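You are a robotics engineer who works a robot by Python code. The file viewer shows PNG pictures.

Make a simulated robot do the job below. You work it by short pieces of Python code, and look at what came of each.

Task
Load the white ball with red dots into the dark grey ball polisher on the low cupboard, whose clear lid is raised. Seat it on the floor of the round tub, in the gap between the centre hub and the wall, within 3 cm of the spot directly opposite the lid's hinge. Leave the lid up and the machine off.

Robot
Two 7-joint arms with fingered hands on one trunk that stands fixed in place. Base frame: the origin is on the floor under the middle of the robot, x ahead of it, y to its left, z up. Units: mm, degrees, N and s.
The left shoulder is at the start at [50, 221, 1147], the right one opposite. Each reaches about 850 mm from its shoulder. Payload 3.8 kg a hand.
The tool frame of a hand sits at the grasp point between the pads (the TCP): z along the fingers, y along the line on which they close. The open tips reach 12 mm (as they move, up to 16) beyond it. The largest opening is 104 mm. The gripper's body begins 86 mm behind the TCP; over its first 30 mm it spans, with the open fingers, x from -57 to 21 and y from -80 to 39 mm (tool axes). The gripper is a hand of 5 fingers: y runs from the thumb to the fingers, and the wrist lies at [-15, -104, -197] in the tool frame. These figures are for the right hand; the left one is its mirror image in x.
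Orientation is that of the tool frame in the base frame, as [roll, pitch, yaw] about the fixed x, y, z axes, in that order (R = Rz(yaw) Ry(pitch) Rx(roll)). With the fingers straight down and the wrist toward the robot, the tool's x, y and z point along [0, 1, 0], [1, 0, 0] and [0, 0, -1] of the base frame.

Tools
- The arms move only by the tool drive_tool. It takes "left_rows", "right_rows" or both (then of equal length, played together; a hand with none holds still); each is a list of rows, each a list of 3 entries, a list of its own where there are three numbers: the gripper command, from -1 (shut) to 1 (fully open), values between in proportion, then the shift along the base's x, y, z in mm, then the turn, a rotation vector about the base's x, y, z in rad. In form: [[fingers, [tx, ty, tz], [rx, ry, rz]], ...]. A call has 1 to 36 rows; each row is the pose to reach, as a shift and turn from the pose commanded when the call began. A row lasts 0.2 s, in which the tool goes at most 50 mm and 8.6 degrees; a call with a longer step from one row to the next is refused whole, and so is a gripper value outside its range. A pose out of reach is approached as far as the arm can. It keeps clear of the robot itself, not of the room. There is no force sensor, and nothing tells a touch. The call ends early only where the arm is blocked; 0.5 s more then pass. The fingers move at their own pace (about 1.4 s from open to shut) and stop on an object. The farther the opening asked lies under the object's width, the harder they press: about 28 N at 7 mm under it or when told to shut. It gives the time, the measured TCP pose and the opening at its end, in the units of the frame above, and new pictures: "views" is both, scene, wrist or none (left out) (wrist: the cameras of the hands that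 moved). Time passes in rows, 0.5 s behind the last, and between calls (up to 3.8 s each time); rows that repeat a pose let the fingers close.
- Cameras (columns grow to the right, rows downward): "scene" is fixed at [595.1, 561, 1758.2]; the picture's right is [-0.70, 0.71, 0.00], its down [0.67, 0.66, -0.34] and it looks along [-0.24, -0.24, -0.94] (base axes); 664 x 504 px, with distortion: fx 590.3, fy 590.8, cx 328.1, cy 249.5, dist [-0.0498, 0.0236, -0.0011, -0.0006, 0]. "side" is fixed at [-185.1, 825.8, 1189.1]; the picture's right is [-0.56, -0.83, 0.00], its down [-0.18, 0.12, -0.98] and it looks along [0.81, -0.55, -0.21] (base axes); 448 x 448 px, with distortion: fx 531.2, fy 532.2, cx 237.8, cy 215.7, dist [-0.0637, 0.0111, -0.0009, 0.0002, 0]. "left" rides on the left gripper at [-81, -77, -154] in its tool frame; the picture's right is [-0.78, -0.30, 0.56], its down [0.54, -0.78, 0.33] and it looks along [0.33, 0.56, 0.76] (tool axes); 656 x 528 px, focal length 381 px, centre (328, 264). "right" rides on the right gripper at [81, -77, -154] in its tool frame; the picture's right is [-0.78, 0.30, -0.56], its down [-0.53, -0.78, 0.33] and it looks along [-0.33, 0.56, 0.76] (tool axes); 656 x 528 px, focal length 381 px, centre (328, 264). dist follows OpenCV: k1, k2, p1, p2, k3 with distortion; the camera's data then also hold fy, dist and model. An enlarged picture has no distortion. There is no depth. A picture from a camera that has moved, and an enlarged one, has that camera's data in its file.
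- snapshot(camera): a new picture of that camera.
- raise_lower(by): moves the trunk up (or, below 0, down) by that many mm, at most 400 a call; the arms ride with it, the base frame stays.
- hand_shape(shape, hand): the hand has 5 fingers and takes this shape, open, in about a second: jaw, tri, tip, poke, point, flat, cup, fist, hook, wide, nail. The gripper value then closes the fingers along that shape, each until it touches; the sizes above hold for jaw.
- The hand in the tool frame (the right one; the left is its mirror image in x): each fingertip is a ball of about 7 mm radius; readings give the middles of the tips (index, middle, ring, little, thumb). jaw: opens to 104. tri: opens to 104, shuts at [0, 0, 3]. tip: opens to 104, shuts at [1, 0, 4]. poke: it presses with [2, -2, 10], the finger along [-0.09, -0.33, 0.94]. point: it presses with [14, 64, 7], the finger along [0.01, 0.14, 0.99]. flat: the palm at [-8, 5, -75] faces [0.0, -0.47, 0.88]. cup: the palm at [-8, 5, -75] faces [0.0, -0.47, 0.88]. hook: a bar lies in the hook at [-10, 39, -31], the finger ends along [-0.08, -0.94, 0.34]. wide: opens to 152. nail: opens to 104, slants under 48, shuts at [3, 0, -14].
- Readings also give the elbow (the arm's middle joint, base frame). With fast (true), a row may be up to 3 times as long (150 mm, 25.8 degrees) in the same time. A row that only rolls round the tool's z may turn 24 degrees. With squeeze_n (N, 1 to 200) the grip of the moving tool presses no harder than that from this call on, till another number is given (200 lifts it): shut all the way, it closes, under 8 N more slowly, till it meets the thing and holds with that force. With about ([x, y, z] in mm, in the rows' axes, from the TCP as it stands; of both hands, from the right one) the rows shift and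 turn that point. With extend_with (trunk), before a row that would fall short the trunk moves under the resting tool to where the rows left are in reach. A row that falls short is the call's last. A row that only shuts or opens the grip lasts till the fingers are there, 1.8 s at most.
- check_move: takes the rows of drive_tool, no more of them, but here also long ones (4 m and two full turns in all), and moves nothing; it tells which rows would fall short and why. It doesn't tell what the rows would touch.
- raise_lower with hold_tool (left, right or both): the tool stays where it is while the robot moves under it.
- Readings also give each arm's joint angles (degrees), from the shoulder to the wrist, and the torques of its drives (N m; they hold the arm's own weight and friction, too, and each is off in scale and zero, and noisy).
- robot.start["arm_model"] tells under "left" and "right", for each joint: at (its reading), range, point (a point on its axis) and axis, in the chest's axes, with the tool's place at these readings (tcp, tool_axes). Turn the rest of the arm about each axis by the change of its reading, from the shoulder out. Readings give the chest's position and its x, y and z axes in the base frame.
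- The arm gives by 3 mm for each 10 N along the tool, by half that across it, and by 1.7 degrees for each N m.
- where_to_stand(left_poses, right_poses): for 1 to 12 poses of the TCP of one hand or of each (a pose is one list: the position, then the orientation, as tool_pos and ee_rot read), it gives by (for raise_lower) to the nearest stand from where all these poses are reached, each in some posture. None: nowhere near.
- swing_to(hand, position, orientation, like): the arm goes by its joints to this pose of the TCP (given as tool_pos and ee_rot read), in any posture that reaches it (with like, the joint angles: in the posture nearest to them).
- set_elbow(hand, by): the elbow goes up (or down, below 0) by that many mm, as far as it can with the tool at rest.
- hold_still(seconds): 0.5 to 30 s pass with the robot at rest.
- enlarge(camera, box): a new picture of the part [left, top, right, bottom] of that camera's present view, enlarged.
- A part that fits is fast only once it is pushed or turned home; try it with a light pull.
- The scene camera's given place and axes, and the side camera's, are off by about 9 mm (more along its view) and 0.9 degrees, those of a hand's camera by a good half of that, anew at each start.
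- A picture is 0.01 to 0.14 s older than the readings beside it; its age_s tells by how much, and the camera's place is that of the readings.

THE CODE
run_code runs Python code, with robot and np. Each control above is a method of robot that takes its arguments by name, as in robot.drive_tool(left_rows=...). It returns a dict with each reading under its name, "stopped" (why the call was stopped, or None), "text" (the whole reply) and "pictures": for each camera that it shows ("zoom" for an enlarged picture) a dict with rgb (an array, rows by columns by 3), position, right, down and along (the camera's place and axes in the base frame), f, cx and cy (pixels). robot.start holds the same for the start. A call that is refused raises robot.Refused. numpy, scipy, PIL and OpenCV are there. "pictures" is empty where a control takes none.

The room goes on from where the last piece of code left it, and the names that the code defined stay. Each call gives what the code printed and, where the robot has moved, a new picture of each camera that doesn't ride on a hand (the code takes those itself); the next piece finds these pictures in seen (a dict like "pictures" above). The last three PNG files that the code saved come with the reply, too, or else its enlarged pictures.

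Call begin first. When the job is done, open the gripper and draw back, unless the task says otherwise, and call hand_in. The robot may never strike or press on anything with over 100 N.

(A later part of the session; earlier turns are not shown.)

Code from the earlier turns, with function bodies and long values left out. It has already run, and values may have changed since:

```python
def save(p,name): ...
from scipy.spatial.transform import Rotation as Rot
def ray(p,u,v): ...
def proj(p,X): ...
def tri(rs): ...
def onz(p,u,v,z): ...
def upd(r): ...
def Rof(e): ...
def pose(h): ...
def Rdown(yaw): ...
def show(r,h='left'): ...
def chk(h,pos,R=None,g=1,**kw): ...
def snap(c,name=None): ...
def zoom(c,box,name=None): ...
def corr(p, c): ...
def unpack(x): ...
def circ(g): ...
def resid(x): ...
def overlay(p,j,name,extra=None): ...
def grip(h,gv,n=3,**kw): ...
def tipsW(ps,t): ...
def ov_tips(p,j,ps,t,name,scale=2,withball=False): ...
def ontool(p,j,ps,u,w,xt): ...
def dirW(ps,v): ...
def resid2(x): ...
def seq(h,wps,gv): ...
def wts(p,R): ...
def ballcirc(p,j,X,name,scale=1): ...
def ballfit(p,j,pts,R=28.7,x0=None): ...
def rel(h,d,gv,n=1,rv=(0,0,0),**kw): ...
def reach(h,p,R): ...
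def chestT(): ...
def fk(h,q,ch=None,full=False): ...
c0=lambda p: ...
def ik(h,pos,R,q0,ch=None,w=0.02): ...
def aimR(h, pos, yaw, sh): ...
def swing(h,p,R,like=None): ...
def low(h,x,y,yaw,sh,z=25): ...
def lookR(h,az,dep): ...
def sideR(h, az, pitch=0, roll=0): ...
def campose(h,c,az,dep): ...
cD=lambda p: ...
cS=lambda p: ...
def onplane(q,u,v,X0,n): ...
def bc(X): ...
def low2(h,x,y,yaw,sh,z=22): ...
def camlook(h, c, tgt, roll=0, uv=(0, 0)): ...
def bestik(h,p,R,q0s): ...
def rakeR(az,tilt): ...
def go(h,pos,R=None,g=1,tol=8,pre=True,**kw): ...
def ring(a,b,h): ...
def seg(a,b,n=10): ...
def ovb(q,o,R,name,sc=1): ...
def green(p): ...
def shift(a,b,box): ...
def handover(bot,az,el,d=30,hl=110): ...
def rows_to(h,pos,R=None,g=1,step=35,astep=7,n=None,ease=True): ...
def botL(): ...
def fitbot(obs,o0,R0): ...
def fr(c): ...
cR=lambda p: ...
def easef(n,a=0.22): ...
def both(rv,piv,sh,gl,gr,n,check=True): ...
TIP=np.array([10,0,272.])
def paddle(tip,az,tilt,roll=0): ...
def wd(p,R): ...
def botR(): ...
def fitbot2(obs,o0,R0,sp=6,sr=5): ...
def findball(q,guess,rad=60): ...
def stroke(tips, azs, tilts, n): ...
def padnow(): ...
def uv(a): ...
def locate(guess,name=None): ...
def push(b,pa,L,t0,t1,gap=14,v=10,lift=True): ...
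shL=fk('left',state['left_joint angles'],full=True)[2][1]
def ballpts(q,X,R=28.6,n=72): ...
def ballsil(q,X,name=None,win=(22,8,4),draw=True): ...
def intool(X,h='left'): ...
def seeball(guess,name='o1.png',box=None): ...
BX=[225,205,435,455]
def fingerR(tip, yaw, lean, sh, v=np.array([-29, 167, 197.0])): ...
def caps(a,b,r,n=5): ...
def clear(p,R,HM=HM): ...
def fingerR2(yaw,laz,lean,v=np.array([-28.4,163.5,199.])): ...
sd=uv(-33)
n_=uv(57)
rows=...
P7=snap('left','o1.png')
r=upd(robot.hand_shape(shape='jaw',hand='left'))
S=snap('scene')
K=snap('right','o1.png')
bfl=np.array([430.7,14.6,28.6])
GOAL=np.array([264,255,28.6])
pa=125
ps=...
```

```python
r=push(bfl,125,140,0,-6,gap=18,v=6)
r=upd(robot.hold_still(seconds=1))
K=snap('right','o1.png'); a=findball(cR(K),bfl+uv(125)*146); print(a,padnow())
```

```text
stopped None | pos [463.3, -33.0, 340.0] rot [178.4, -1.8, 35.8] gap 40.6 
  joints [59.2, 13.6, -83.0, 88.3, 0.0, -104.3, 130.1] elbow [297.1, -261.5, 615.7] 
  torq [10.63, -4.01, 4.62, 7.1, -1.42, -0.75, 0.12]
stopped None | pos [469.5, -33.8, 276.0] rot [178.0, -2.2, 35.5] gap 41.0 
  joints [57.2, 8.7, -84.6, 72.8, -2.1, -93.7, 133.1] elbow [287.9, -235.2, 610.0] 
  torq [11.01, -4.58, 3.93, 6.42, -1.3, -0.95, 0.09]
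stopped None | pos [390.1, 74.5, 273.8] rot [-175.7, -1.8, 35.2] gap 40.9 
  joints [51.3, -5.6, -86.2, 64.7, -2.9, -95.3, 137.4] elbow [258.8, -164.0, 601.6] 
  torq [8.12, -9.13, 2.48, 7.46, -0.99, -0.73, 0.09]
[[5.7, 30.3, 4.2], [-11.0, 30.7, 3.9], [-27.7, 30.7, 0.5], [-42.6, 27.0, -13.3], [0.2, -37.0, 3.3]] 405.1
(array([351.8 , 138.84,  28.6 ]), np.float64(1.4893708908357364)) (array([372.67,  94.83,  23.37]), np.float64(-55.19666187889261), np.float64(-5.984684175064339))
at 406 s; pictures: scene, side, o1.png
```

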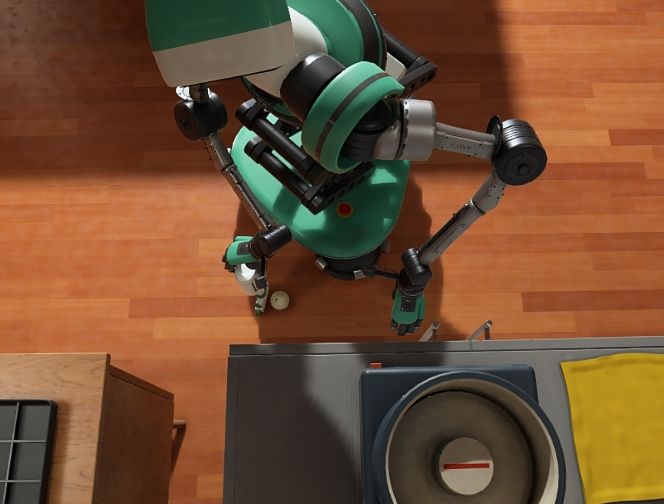

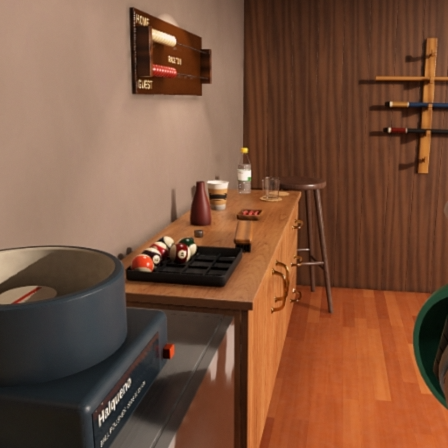

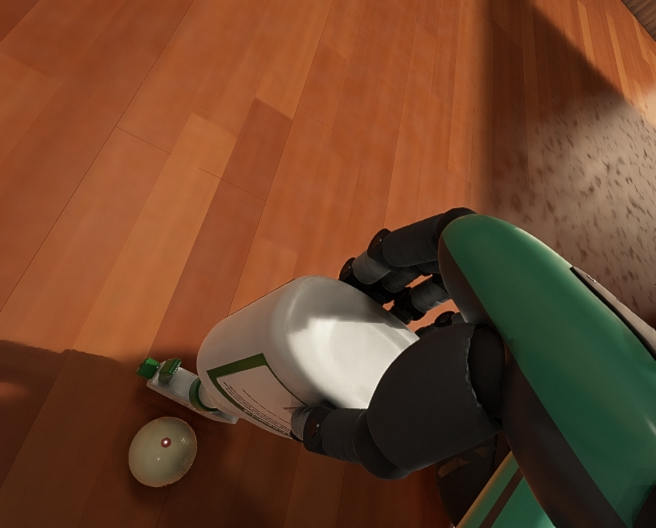

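```python
bfl=a[0]; pa=129.5; t,a_,l=padnow(); A=np.r_[bfl[:2],23]-uv(pa)*47
r=stroke([t,A,A+uv(pa)*105],[a_,pa-180,pa-180],[l,l,-17],[2,19])
r=upd(robot.hold_still(seconds=1))
K=snap('right','o1.png'); X,n=ballsil(cR(K),bfl+uv(127)*108); print(X,n,onz(cR(K),*proj(cR(K),X)[0],28.6),padnow())
```

```text
stopped None | pos [364.2, 126.4, 261.9] rot [-164.9, -1.9, 39.6] gap 41.1 
  joints [50.0, -8.8, -85.2, 61.8, 1.2, -86.3, 133.4] elbow [247.7, -150.1, 602.0] 
  torq [7.75, -11.1, 2.02, 8.07, -0.67, -0.26, 0.13]
[[5.7, 30.3, 4.2], [-10.5, 30.5, 4.0], [-27.8, 30.3, 0.0], [-41.9, 26.3, -13.0], [0.6, -34.7, 2.6]] 410.9
[293.13 217.    28.45] 58 [293.13 216.99  28.6 ] (array([315.43, 180.95,  21.08]), np.float64(-50.438347108693335), np.float64(-16.67939455941012))
at 412 s; pictures: scene, side, o1.png
```

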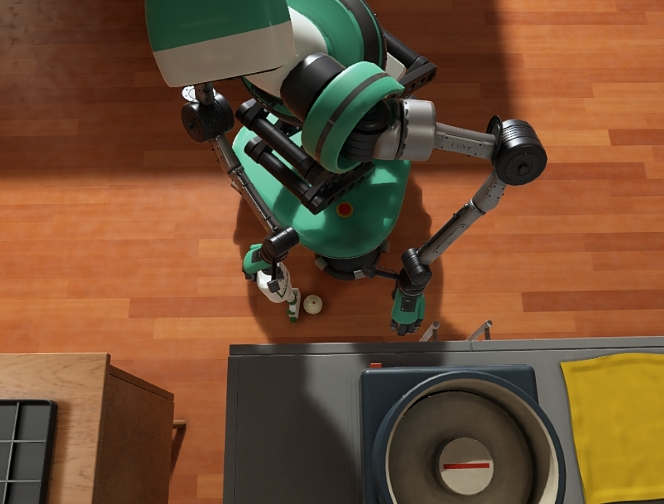

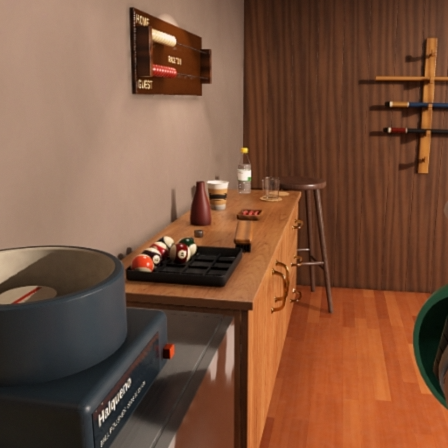

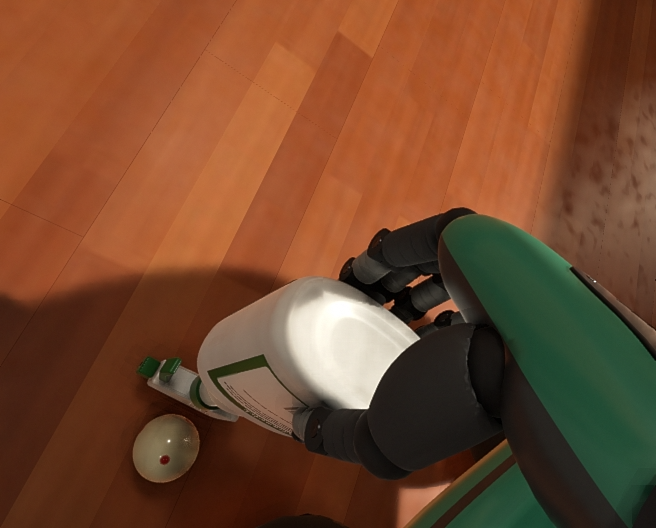

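```python
pa=129.5; t,a_,l=padnow()
r=stroke([t,t+uv(pa)*45],[a_,pa-180],[l,-20],[11])
r=upd(robot.hold_still(seconds=0.5))
t,a_,l=padnow()
r=stroke([t,t-uv(pa)*25+[0,0,8],t-uv(pa)*35+[0,0,15]],[a_,a_,-52],[l,l,-42],[3,8])
r=go('left',[268,275,130],aimR('left',GOAL+[0,0,4],126,shL),g=0.5,step=25)
Q1=snap('left','o1.png'); Q2=snap('right','o2.png'); print(padnow())
```

```text
stopped None | pos [342.6, 150.7, 259.2] rot [-161.7, -2.3, 39.4] gap 41.2 
  joints [48.8, -11.4, -86.2, 59.1, 2.5, -83.7, 134.7] elbow [241.0, -133.2, 604.0] 
  torq [6.6, -11.78, 1.91, 8.02, -0.55, -0.08, 0.12]
[[5.7, 30.3, 4.2], [-10.5, 30.5, 4.0], [-27.8, 30.3, 0.0], [-42.3, 26.4, -13.3], [0.6, -34.7, 2.6]] 414.8
stopped None | pos [415.1, 57.3, 225.8] rot [-139.8, -1.7, 37.3] gap 41.8 
  joints [54.6, 9.0, -75.5, 64.6, 30.5, -62.2, 112.9] elbow [282.0, -238.9, 607.6] 
  torq [9.86, -5.83, 4.02, 7.87, 0.58, 0.63, 0.02]
[[5.5, 31.4, 3.7], [-10.5, 30.5, 4.0], [-27.8, 30.3, 0.0], [-43.7, 27.1, -12.8], [1.9, -35.0, 2.7]] 418.0
stopped None | pos [266.8, 277.1, 130.2] rot [-150.0, 3.5, -146.6] gap 79.4 
  joints [0.0, 11.3, -5.5, 75.7, -0.9, -46.0, 134.6] elbow [29.8, 274.8, 607.4] 
  torq [-1.99, 3.17, 1.32, 4.8, -0.17, -0.07, -0.08]
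(array([309.01, 187.49,  37.51]), np.float64(-51.86598400448405), np.float64(-41.667607981323926))
at 422 s; pictures: scene, side, o1.png, o2.png
```

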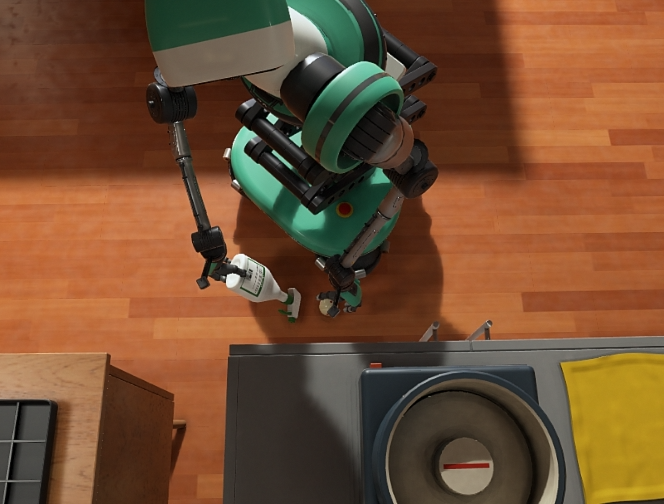

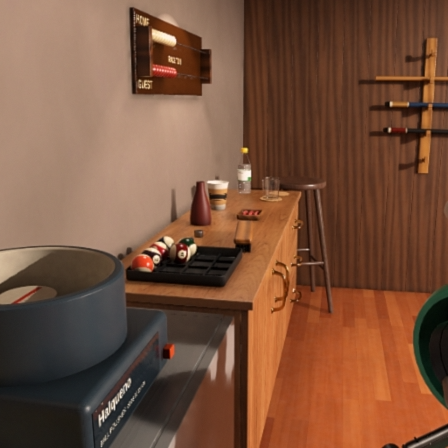

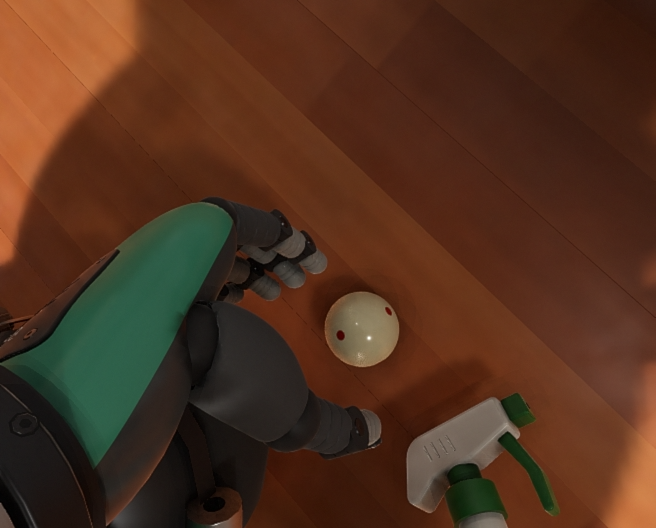

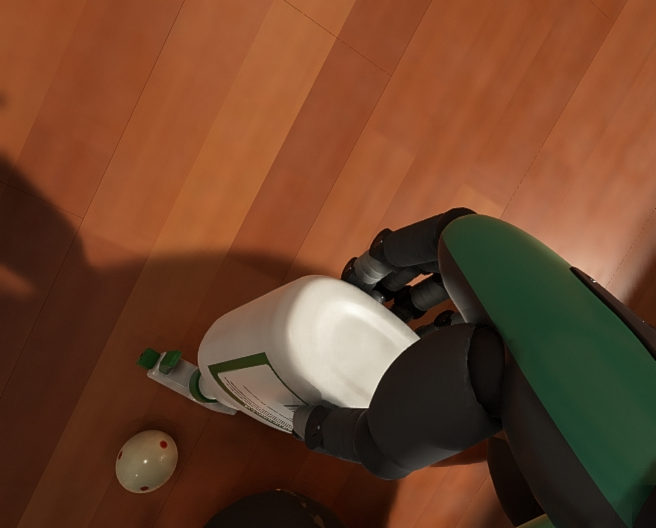

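```python
Q3=zoom('left',[390,380,580,528],'o1.png'); Q4=zoom('right',[100,335,270,500],'o2.png'); Q5=zoom('scene',[245,255,355,340],'o3.png')
X,_=seeball(GOAL,None); bfl=X.copy(); Xr,n=ballsil(cR(Q4),GOAL); print(Xr,n)
```

```text
ball [262.63 255.37  26.93] inl 72 tool [21.72 37.35 96.37]
[259.6  255.84  28.05] 69
at 422 s; pictures: o1.png, o2.png, o3.png
```

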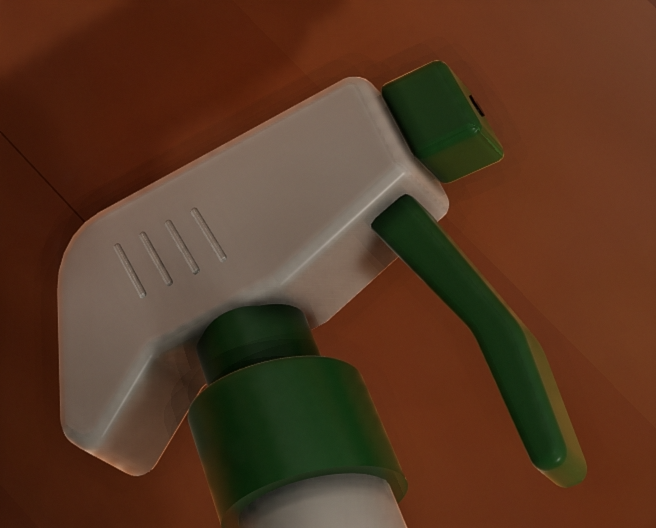

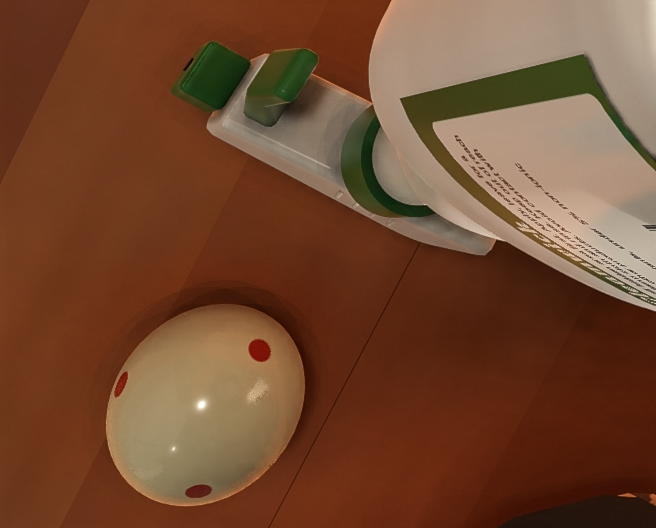

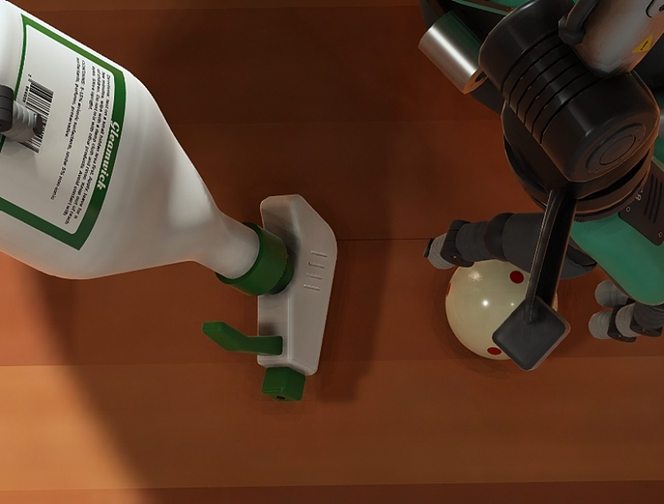

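```python
bfl=np.array([262.6,255.4,28.6])
def shifted(q,dv): q=dict(q); q['position']=q['position']+dv; return q
ql_=shifted(c0(Q3),bfl-X); qr_=shifted(cR(Q4),bfl-Xr); qs_=shifted(cS(Q5),bfl-onz(cS(Q5),498,310,28.6))
obs=[(ql_,'noz',477,106,1),(ql_,'trig',560,470,1.5),(ql_,'vent2',170,254,1),(qr_,'noz',188,64,1),(qr_,'trig',306,57,2),(qr_,'vent2',366,210,1.5),(qr_,'lb2',586,54,5),
     (qs_,'noz',281,397,1.5),(qs_,'trig',208,329,2),(qs_,'vent2',314,272,1.5)]
o,Rb3=botR(); p,R=pose('right'); o3,Rb4=fitbot2(obs,o,Rb3,5,8)
bo=R.inv().apply(o3-p); bR=R.inv()*Rb4; tipT=bo+bR.apply(TIP); print('bottle in tool',bo,np.degrees(bR.as_rotvec()),'tip',tipT,padnow())
yb=Rb4.apply([0,1,0])
E=[onplane(ql_,u,v,o3-yb*11,yb) for u,v in [(345,80),(215,150),(92,217)]]; print('edge world',np.array(E)); print('edge bottle',Rb4.inv().apply(np.array(E)-o3))
print('width',[Rb4.inv().apply(onplane(qr_,u,v,o3+Rb4.apply([0,0,250]),Rb4.apply([0,0,1]))-o3) for u,v in [(212,122),(258,56)]])
```

```text
res [0.9 0.9 1.2 0.6 2.  0.5 1.3 2.6 0.9 1.4 0.6 0.7]
bottle in tool [-11.58  -2.27 -22.54] [-1.78  2.16  2.26] tip [  8.51   6.78 248.75] (array([332.28, 188.77,  30.82]), np.float64(-54.17472426665528), np.float64(-38.28949197361354))
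edge world [[354.14 213.71  39.16]
 [329.58 196.28  38.86]
 [304.91 178.65  38.68]]
edge bottle [[ 42.37 -11.   271.46]
 [ 12.26 -11.   270.54]
 [-18.03 -11.   269.46]]
width [array([ 47.54, -12.99, 250.  ]), array([ 46.82,   8.05, 250.  ])]
at 422 s; pictures: none, as the robot has not moved
```

```python
EU=np.array([12,-11,270.5]); EL=np.array([12,11,270.5]); ps_=125.5
def ramp(s,zlow,tilt=-48,az=ps_-180):
    # lower edge at height zlow, upper edge s short of the ball centre
    Rb=Rot.from_euler('z',az,degrees=True)*Rot.from_euler('y',-tilt,degrees=True)*Rdown(0)*Rot.from_euler('y',ROLL,degrees=True)
    eu=np.r_[(bfl-uv(ps_)*s)[:2],zlow+Rb.apply(EU-EL)[2]]; ob=eu-Rb.apply(EU); R=Rb*bR.inv()
    return ob-R.apply(bo),R
Rn=Rot.from_euler('z',padnow()[1],degrees=True)*Rot.from_euler('y',-padnow()[2],degrees=True)*Rdown(0)
ROLL=np.degrees((Rn.inv()*Rb4).as_rotvec())[1]; print(ROLL,np.degrees((Rn.inv()*Rb4).as_rotvec()))
p,R=ramp(38,12); print(wd(p,R))
r=go('right',p,R,g=-1,step=12,astep=2.5)
Q3=zoom('left',[330,280,530,480],'o1.png'); Q4=zoom('right',[100,325,270,490],'o2.png'); Q5=zoom('scene',[255,255,365,340],'o3.png')
o,Rb3=botR(); print(o+Rb3.apply(EU),o+Rb3.apply(EL))
```

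```text
2.488295465647837 [ 0.    2.49 -0.  ]
585.2987024935837
stopped None | pos [386.2, 62.7, 182.8] rot [-130.0, -1.8, 36.6] gap 41.3 
  joints [51.1, 5.6, -72.2, 51.5, 40.8, -50.5, 99.9] elbow [262.7, -221.6, 597.8] 
  torq [9.8, -6.08, 2.68, 7.38, 0.83, 0.53, 0.1]
[284.22 226.48  27.32] [292.65 214.52  10.9 ]
at 423 s; pictures: scene, side, o1.png, o2.png, o3.png
```

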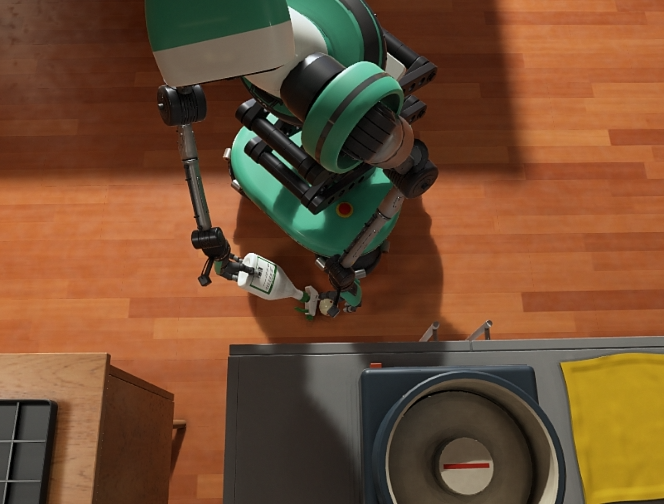

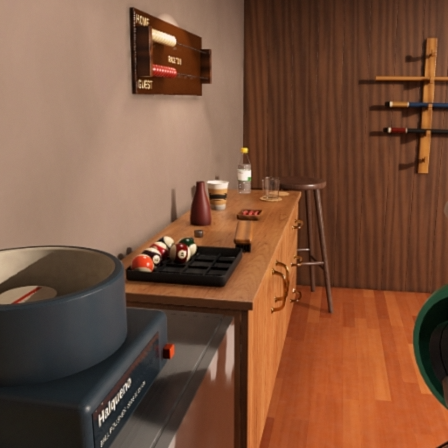

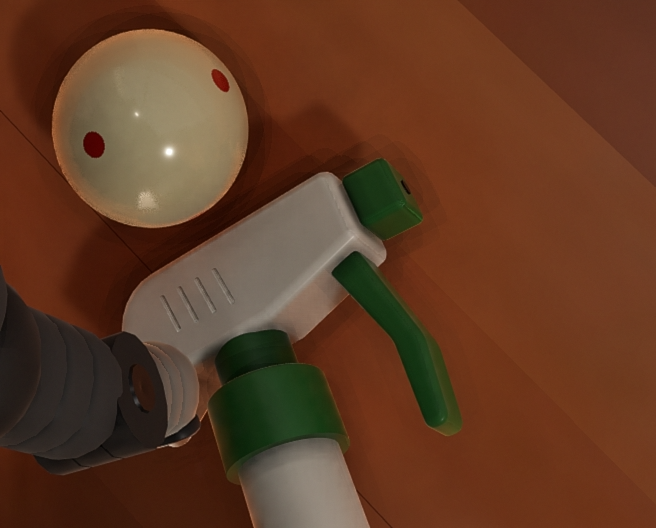

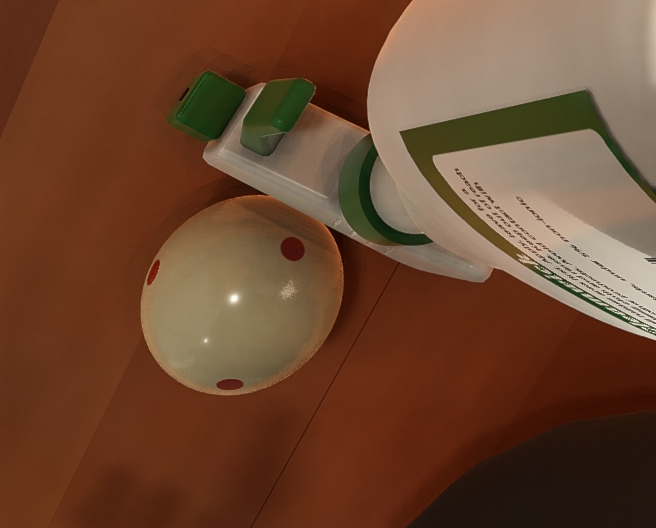

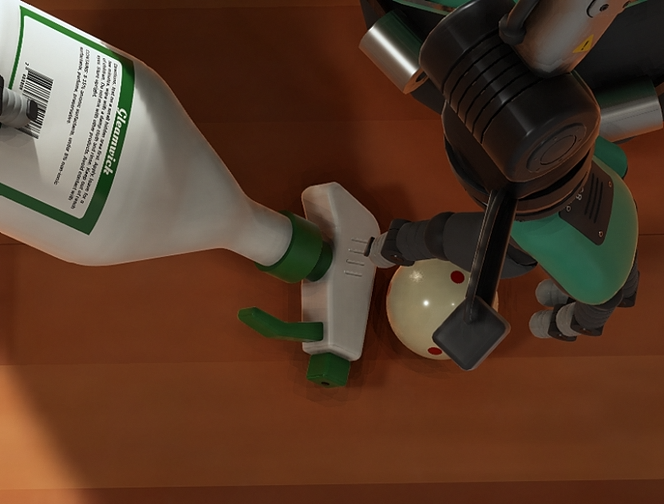

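```python
Xl,n=ballsil(c0(Q3),bfl); Xr,n=ballsil(cR(Q4),bfl); print(Xl,Xr)
ql_=shifted(c0(Q3),bfl-Xl); qr_=shifted(cR(Q4),bfl-Xr); qs_=shifted(cS(Q5),bfl-onz(cS(Q5),438,310,28.6))
obs=[(ql_,'noz',405.5,187,1),(ql_,'trig',443,420,1.5),(ql_,'vent2',197,300,1),(qr_,'noz',183,94,1),(qr_,'trig',303,87,2),(qr_,'lb2',585,90,5),
     (qs_,'noz',324,383,1.5),(qs_,'trig',244,315,2),(qs_,'vent2',357,257,1.5)]
o,Rb3=botR(); p,R=pose('right'); o3,Rb4=fitbot2(obs,o,Rb3,5,8)
bo=R.inv().apply(o3-p); bR=R.inv()*Rb4; tipT=bo+bR.apply(TIP); eu=o3+Rb4.apply(EU); el=o3+Rb4.apply(EL); print(eu,el,(bfl-eu)@uv(ps_),padnow())
def nozpix():
    z=zoom('right',[125,335,195,385]); im=z['rgb'].astype(int); m=(im[...,1]>im[...,0]+8)&(im[...,1]>im[...,2]+8); ys,xs=np.nonzero(m); return np.round([xs.mean(),ys.mean()],1)
print(nozpix())
for i in range(int(np.ceil((el[2]+5)/3))):
    r=upd(robot.drive_tool(right_rows=[[-1,[0,0,-3],[0,0,0]]])); print(r['right_tool_pos'],nozpix(),r['right_joint torques'])
```

```text
[262.76 255.89  27.11] [259.21 257.69  25.43]
res [1.2 1.3 1.1 0.9 2.  1.  2.3 1.1 2.3 0.4 0.2]
[285.42 226.23  26.04] [294.45 214.41   9.83] 37.000363564979466 (array([287.71, 220.15,  16.82]), np.float64(-52.63201048151468), np.float64(-47.453379833706315))
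[317.6 260.1]
[386.2, 62.6, 181.4] [320.2 261.7] [9.55, -6.71, 2.95, 7.22, 0.95, 0.64, 0.0]
[386.4, 61.2, 177.4] [320.  260.9] [9.38, -5.79, 2.6, 7.13, 0.81, 0.53, 0.09]
[385.8, 62.1, 174.6] [321.3 249.8] [9.43, -6.98, 2.63, 7.15, 0.92, 0.62, 0.05]
[386.8, 61.5, 172.8] [317.1 264.1] [9.29, -5.53, 2.24, 6.65, 0.8, 0.44, 0.03]
[387.3, 61.4, 170.5] [320.5 278.7] [9.94, -6.77, 2.03, 6.16, 0.6, 0.39, 0.1]
at 427 s; pictures: scene, side, 755_zoom.png, 757_zoom.png, 759_zoom.png
```

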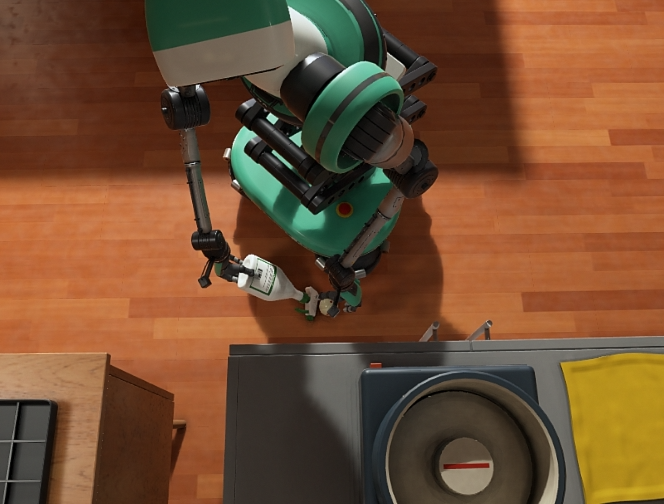

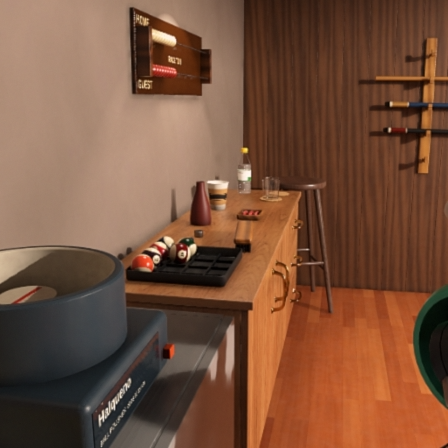

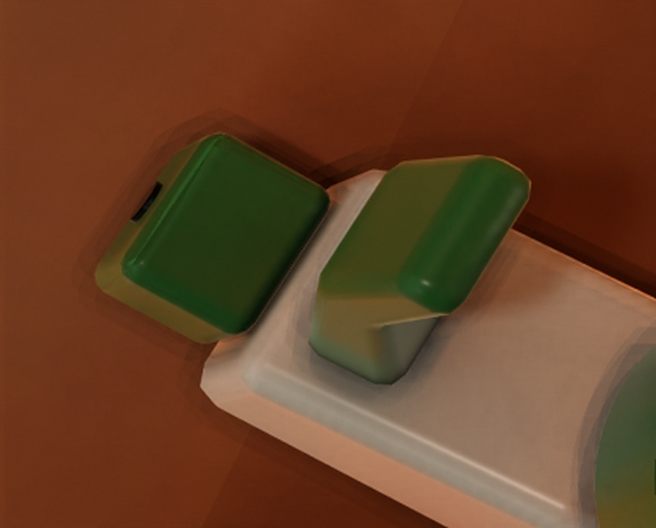

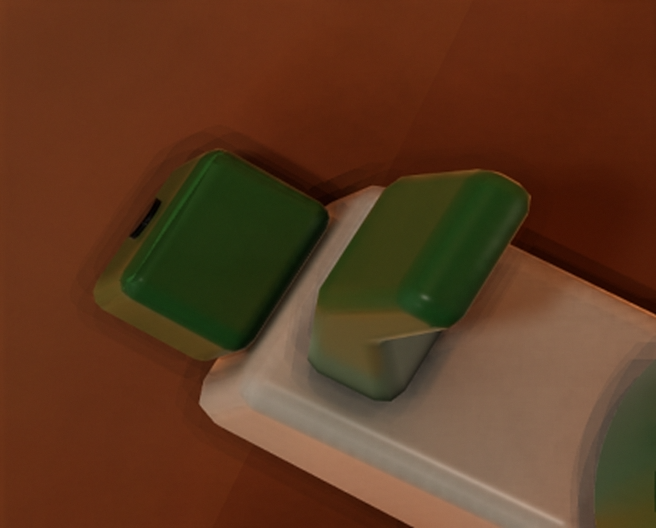

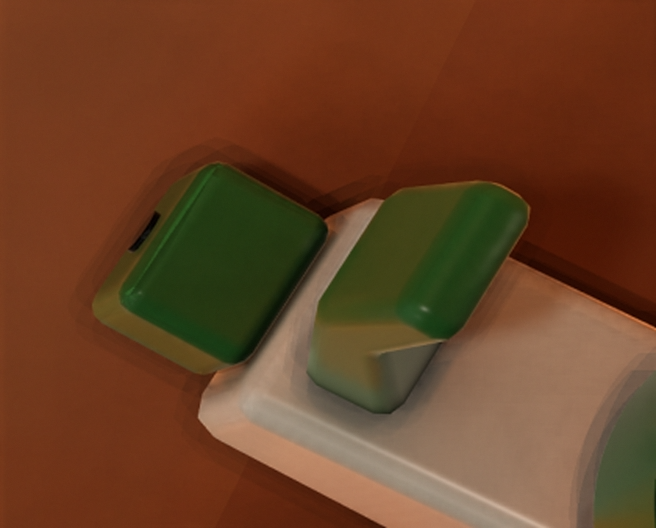

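```python
def tiltR(yaw,tilt,side=0):
    # tool y heading yaw, fingers' side lower by tilt, index side lower by side
    return Rot.from_euler('z',yaw,degrees=True)*Rot.from_euler('y',tilt,degrees=True)*Rdown(0)*Rot.from_euler('y',side,degrees=True)
Rg2=tiltR(126.5,28,0); print(Rg2.as_matrix())
S_=uv(126.5); XT=Rg2.apply([1,0,0])
def tcpfor(b,sT,z): return np.r_[(b-XT*3.0+S_*sT)[:2],z]
print(robot.check_move(left_rows=seq('left',[(tcpfor(bfl,4,80),Rg2),(tcpfor(bfl,4,35),Rg2),(tcpfor(bfl,-22,35),Rg2),(tcpfor(bfl,-22,25),Rg2)],0.35))['text'][:150])
r=go('left',tcpfor(bfl,4,80),Rg2,g=0.38,step=15)
X,_=seeball(bfl,'o1.png'); print(tipsW(pose('left'),r['left_fingertips']),r['left_fingertips'])
```

```text
[[-0.8  -0.53  0.28]
 [-0.59  0.71 -0.38]
 [-0.   -0.47 -0.88]]
left hand would fall short: row 4 (row 4: the arm is stretched; short by 10.0 mm and 0.0 degrees; no clear posture reaches the last pose from here; wi
stopped None | pos [262.7, 259.9, 79.3] rot [-151.9, 0.1, -143.7] gap 74.4 
  joints [11.4, 8.6, -9.4, 55.7, -1.9, -41.6, 139.4] elbow [82.4, 259.3, 583.7] 
  torq [0.83, 1.62, 0.88, 3.19, -0.3, -0.09, 0.07]
ball [262.06 256.05  27.79] inl 72 tool [ 2.88 21.86 46.72]
[[246.04 292.45  55.84]
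 [232.26 281.98  55.28]
 [218.21 274.25  57.88]
 [200.72 271.33  69.23]
 [286.2  227.69  97.19]] [[-5.8, 42.9, 3.7], [11.5, 42.9, 4.3], [27.4, 43.5, 1.0], [43.2, 45.2, -12.8], [0.1, -43.6, 3.0]]
at 428 s; pictures: scene, side, o1.png
```

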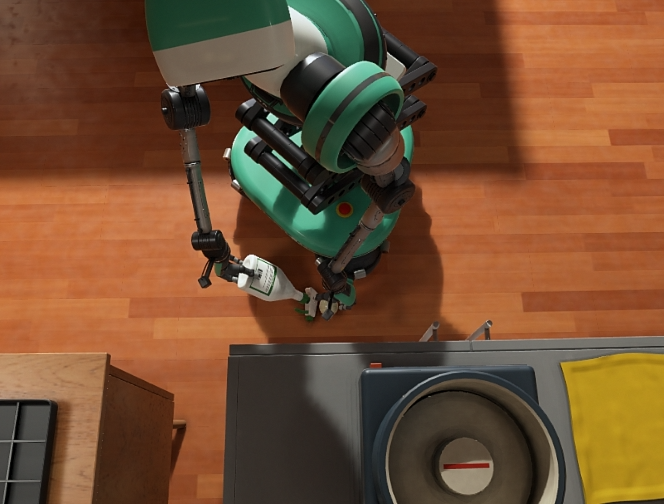

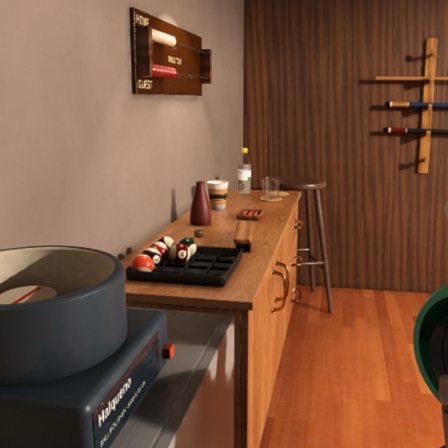

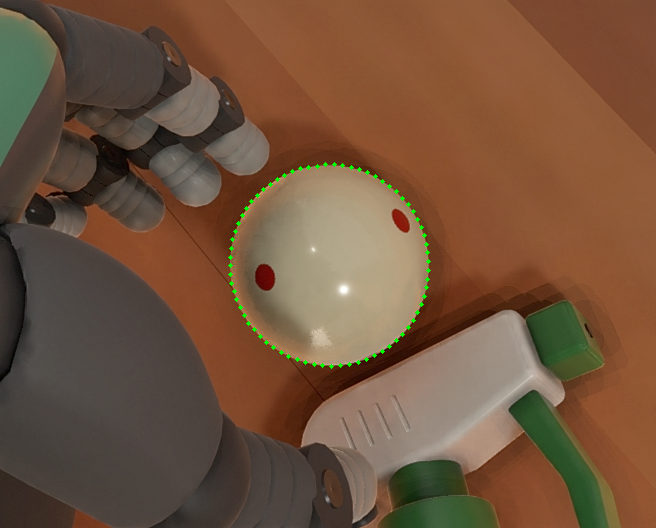

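```python
r=go('left',tcpfor(X,4,37.5),Rg2,g=0.38,step=8)
X,_=seeball(X,None,box=BX); print(tipsW(pose('left'),r['left_fingertips'])[:,2])
r=rel('left',-S_*10,0.38,n=6,squeeze_n=7)
X,_=seeball(X-S_*3,'o1.png',box=BX); Q6=zoom('right',[100,325,270,490],'o2.png')
```

```text
stopped None | pos [262.5, 260.5, 39.1] rot [-151.9, 0.2, -143.6] gap 74.4 
  joints [25.2, 5.5, -9.6, 27.9, -4.1, -27.9, 140.0] elbow [153.6, 246.4, 578.1] 
  torq [2.44, 1.29, 0.61, 1.16, -0.28, -0.21, 0.08]
ball [262.89 254.63  27.48] inl 61 tool [ 3.21  1.1  12.57]
[15.65 15.06 17.63 28.95 56.9 ]
stopped None | pos [268.4, 252.2, 37.6] rot [-152.0, 0.2, -143.6] gap 74.4 
  joints [27.0, 4.5, -9.7, 25.6, -5.6, -27.5, 141.4] elbow [164.9, 238.0, 578.3] 
  torq [2.63, 1.32, 0.5, 1.45, -0.21, -0.17, 0.04]
ball [264.23 253.65  27.44] inl 65 tool [2.53 7.98 7.25]
at 432 s; pictures: scene, side, o1.png, o2.png
```

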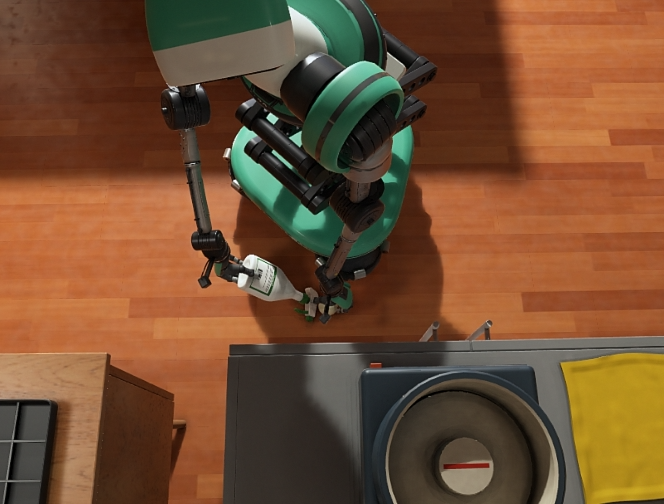

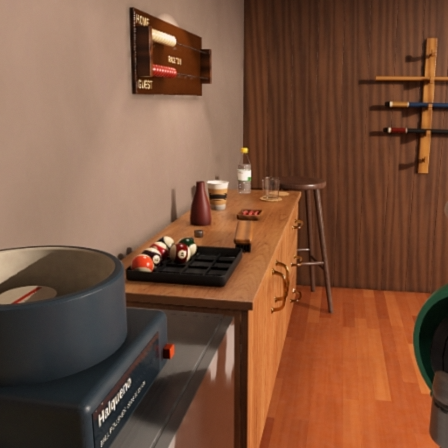

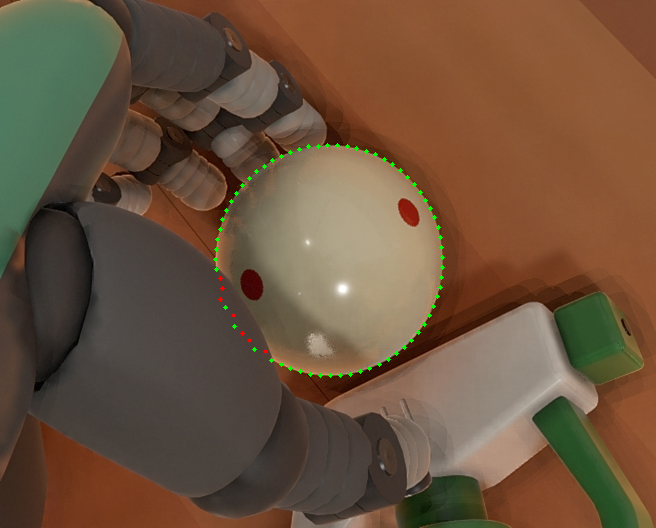

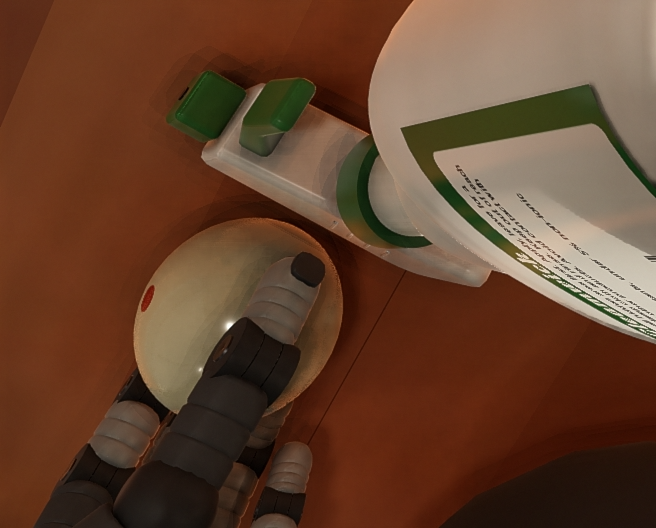

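```python
r=rel('left',-S_*4+[0,0,-1.5],0.38,n=3); X,_=seeball(X-S_*4,None,box=BX)
for i in range(3):
    r=rel('left',-S_*4,0.38,n=3); X,_=seeball(X-S_*2,'o1.png',box=BX)
    if intool(X)[2]<0: break
print(r['left_fingertips']); Q6=zoom('right',[100,325,270,490],'o2.png')
```

```text
stopped None | pos [270.5, 250.0, 37.6] rot [-152.0, 0.2, -143.6] gap 74.4 
  joints [28.4, 4.0, -9.9, 23.3, -6.3, -26.7, 142.1] elbow [172.5, 238.0, 579.2] 
  torq [3.08, 0.87, 0.76, 1.5, -0.22, -0.21, 0.06]
ball [265.45 251.27  26.99] inl 62 tool [3.35 8.52 7.48]
stopped None | pos [274.7, 247.0, 36.3] rot [-151.9, 0.4, -143.5] gap 74.4 
  joints [29.0, 3.7, -9.9, 22.7, -6.7, -26.7, 142.5] elbow [173.2, 235.4, 579.9] 
  torq [3.58, 0.37, 0.53, 1.3, -0.26, -0.16, 0.06]
ball [266.12 247.56  25.9 ] inl 60 tool [6.64 9.78 6.52]
stopped None | pos [275.9, 243.3, 38.0] rot [-152.0, 0.3, -143.6] gap 75.3 
  joints [29.2, 3.4, -10.0, 22.6, -7.2, -27.0, 143.0] elbow [174.1, 232.3, 578.5] 
  torq [4.62, -1.09, 0.47, 2.16, -0.03, 0.29, -0.02]
ball [267.11 249.45  27.97] inl 61 tool [ 3.48 13.68  4.07]
stopped None | pos [279.2, 240.7, 35.6] rot [-151.9, 0.1, -143.6] gap 69.3 
  joints [30.9, 2.9, -10.1, 19.9, -7.8, -26.0, 143.6] elbow [181.8, 233.2, 580.3] 
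  torq [4.11, -1.79, 0.23, 2.28, -0.06, 0.26, -0.13]
ball [269.19 244.84  31.94] inl 59 tool [ 5.6   9.9  -1.15]
[[-5.7, 43.0, 3.4], [10.7, 42.3, 4.0], [27.4, 43.5, 1.0], [43.2, 45.2, -12.8], [0.5, -43.6, 3.1]]
at 437 s; pictures: scene, side, o1.png, o2.png
```

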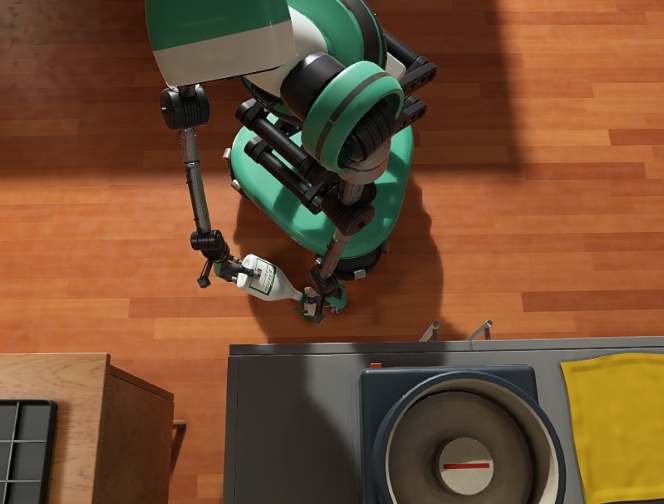

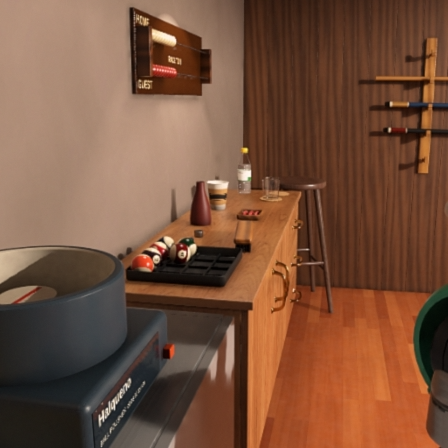

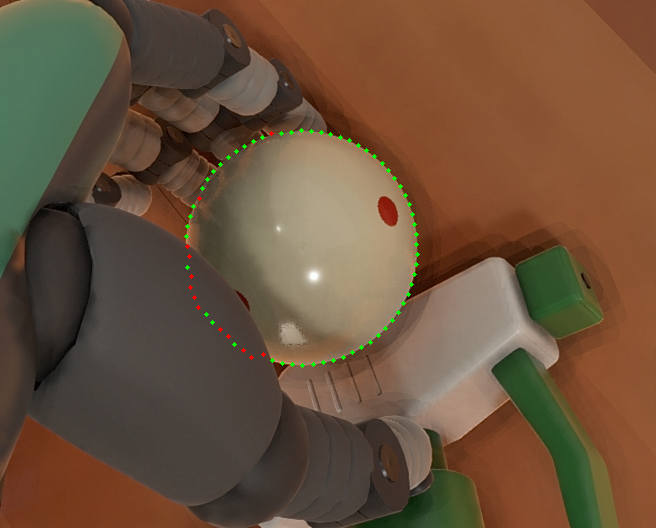

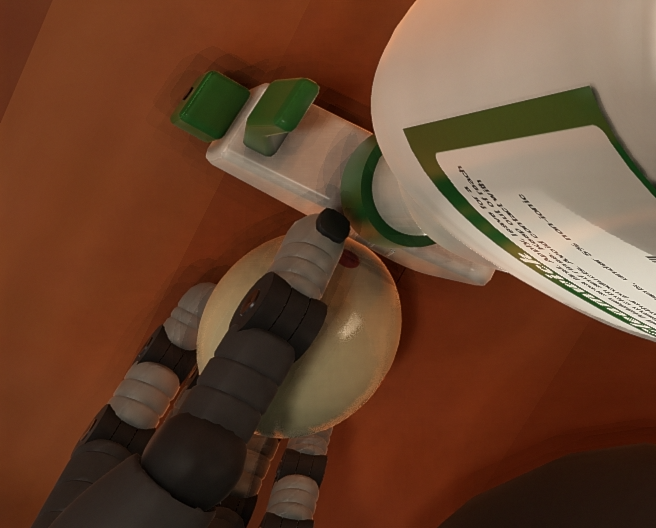

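```python
X,_=seeball(X,None,box=BX)
r=rel('left',-S_*2.5+XT*3.5+[0,0,0.5],0.38,n=4)
r=upd(robot.hold_still(seconds=1.0)); show(r); print(r['left_fingertips'])
X,_=seeball(X-S_*1,'o1.png',box=BX); Q6=zoom('right',[100,325,270,490],'o2.png')
```

```text
ball [269.75 254.97  49.57] inl 23 tool [ -0.89   8.5  -20.37]
stopped None | pos [277.4, 235.6, 38.2] rot [-152.1, 0.0, -143.3] gap 70.6 
  joints [28.9, 2.8, -10.1, 23.6, -7.9, -28.0, 143.9] elbow [169.9, 230.6, 581.1] 
  torq [2.6, -1.54, 0.21, 2.01, 0.0, -0.06, -0.23]
stopped None | pos [277.2, 235.9, 38.2] rot [-152.1, 0.0, -143.3] gap 72.5 
  joints [28.9, 2.9, -10.0, 23.6, -7.9, -28.0, 143.9] elbow [171.5, 231.9, 577.4] 
  torq [2.7, -2.07, 0.19, 1.96, 0.02, 0.04, -0.2]
[[-5.7, 43.0, 3.4], [11.2, 42.7, 3.4], [28.2, 42.8, 0.2], [43.2, 45.2, -12.8], [-0.7, -43.9, 2.9]]
ball [275.66 259.01  55.2 ] inl 25 tool [-12.57   9.24 -24.13]
at 440 s; pictures: scene, side, o1.png, o2.png
```

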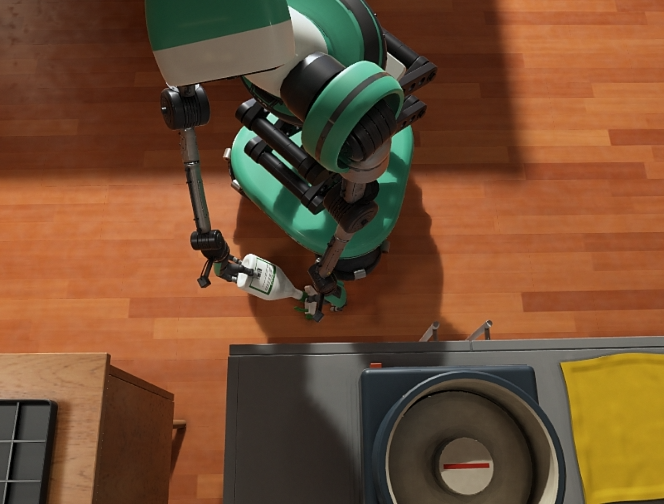

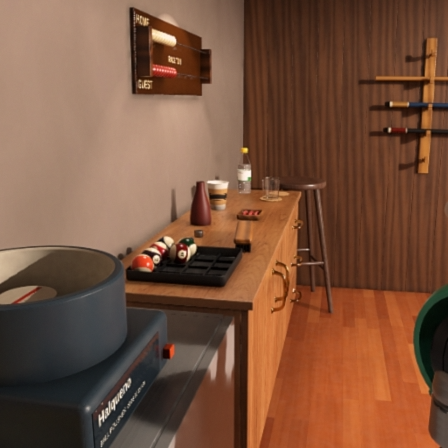

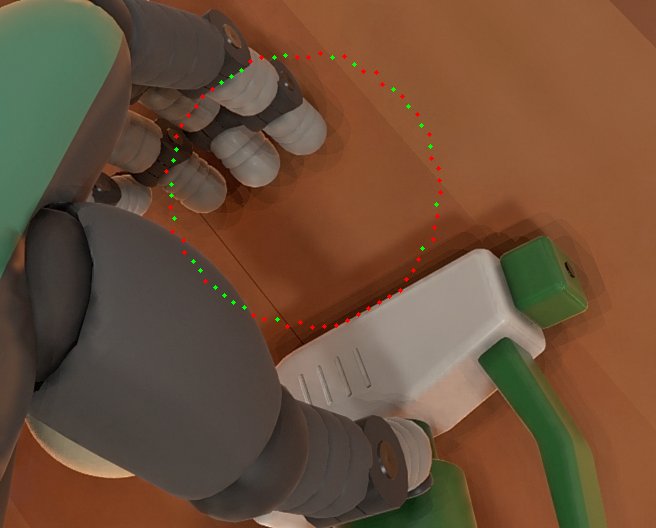

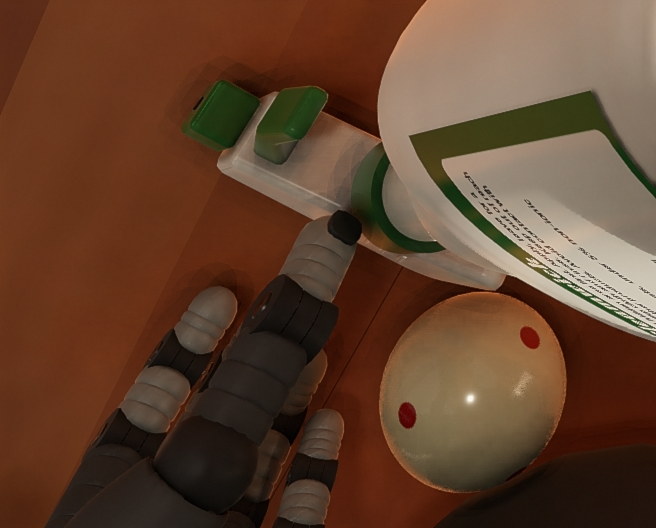

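```python
ql=snap('left','a_l.png'); qr=snap('right','a_r.png'); qs=snap('scene','a_s.png')
```

```text
at 440 s; pictures: a_l.png, a_r.png, a_s.png
```

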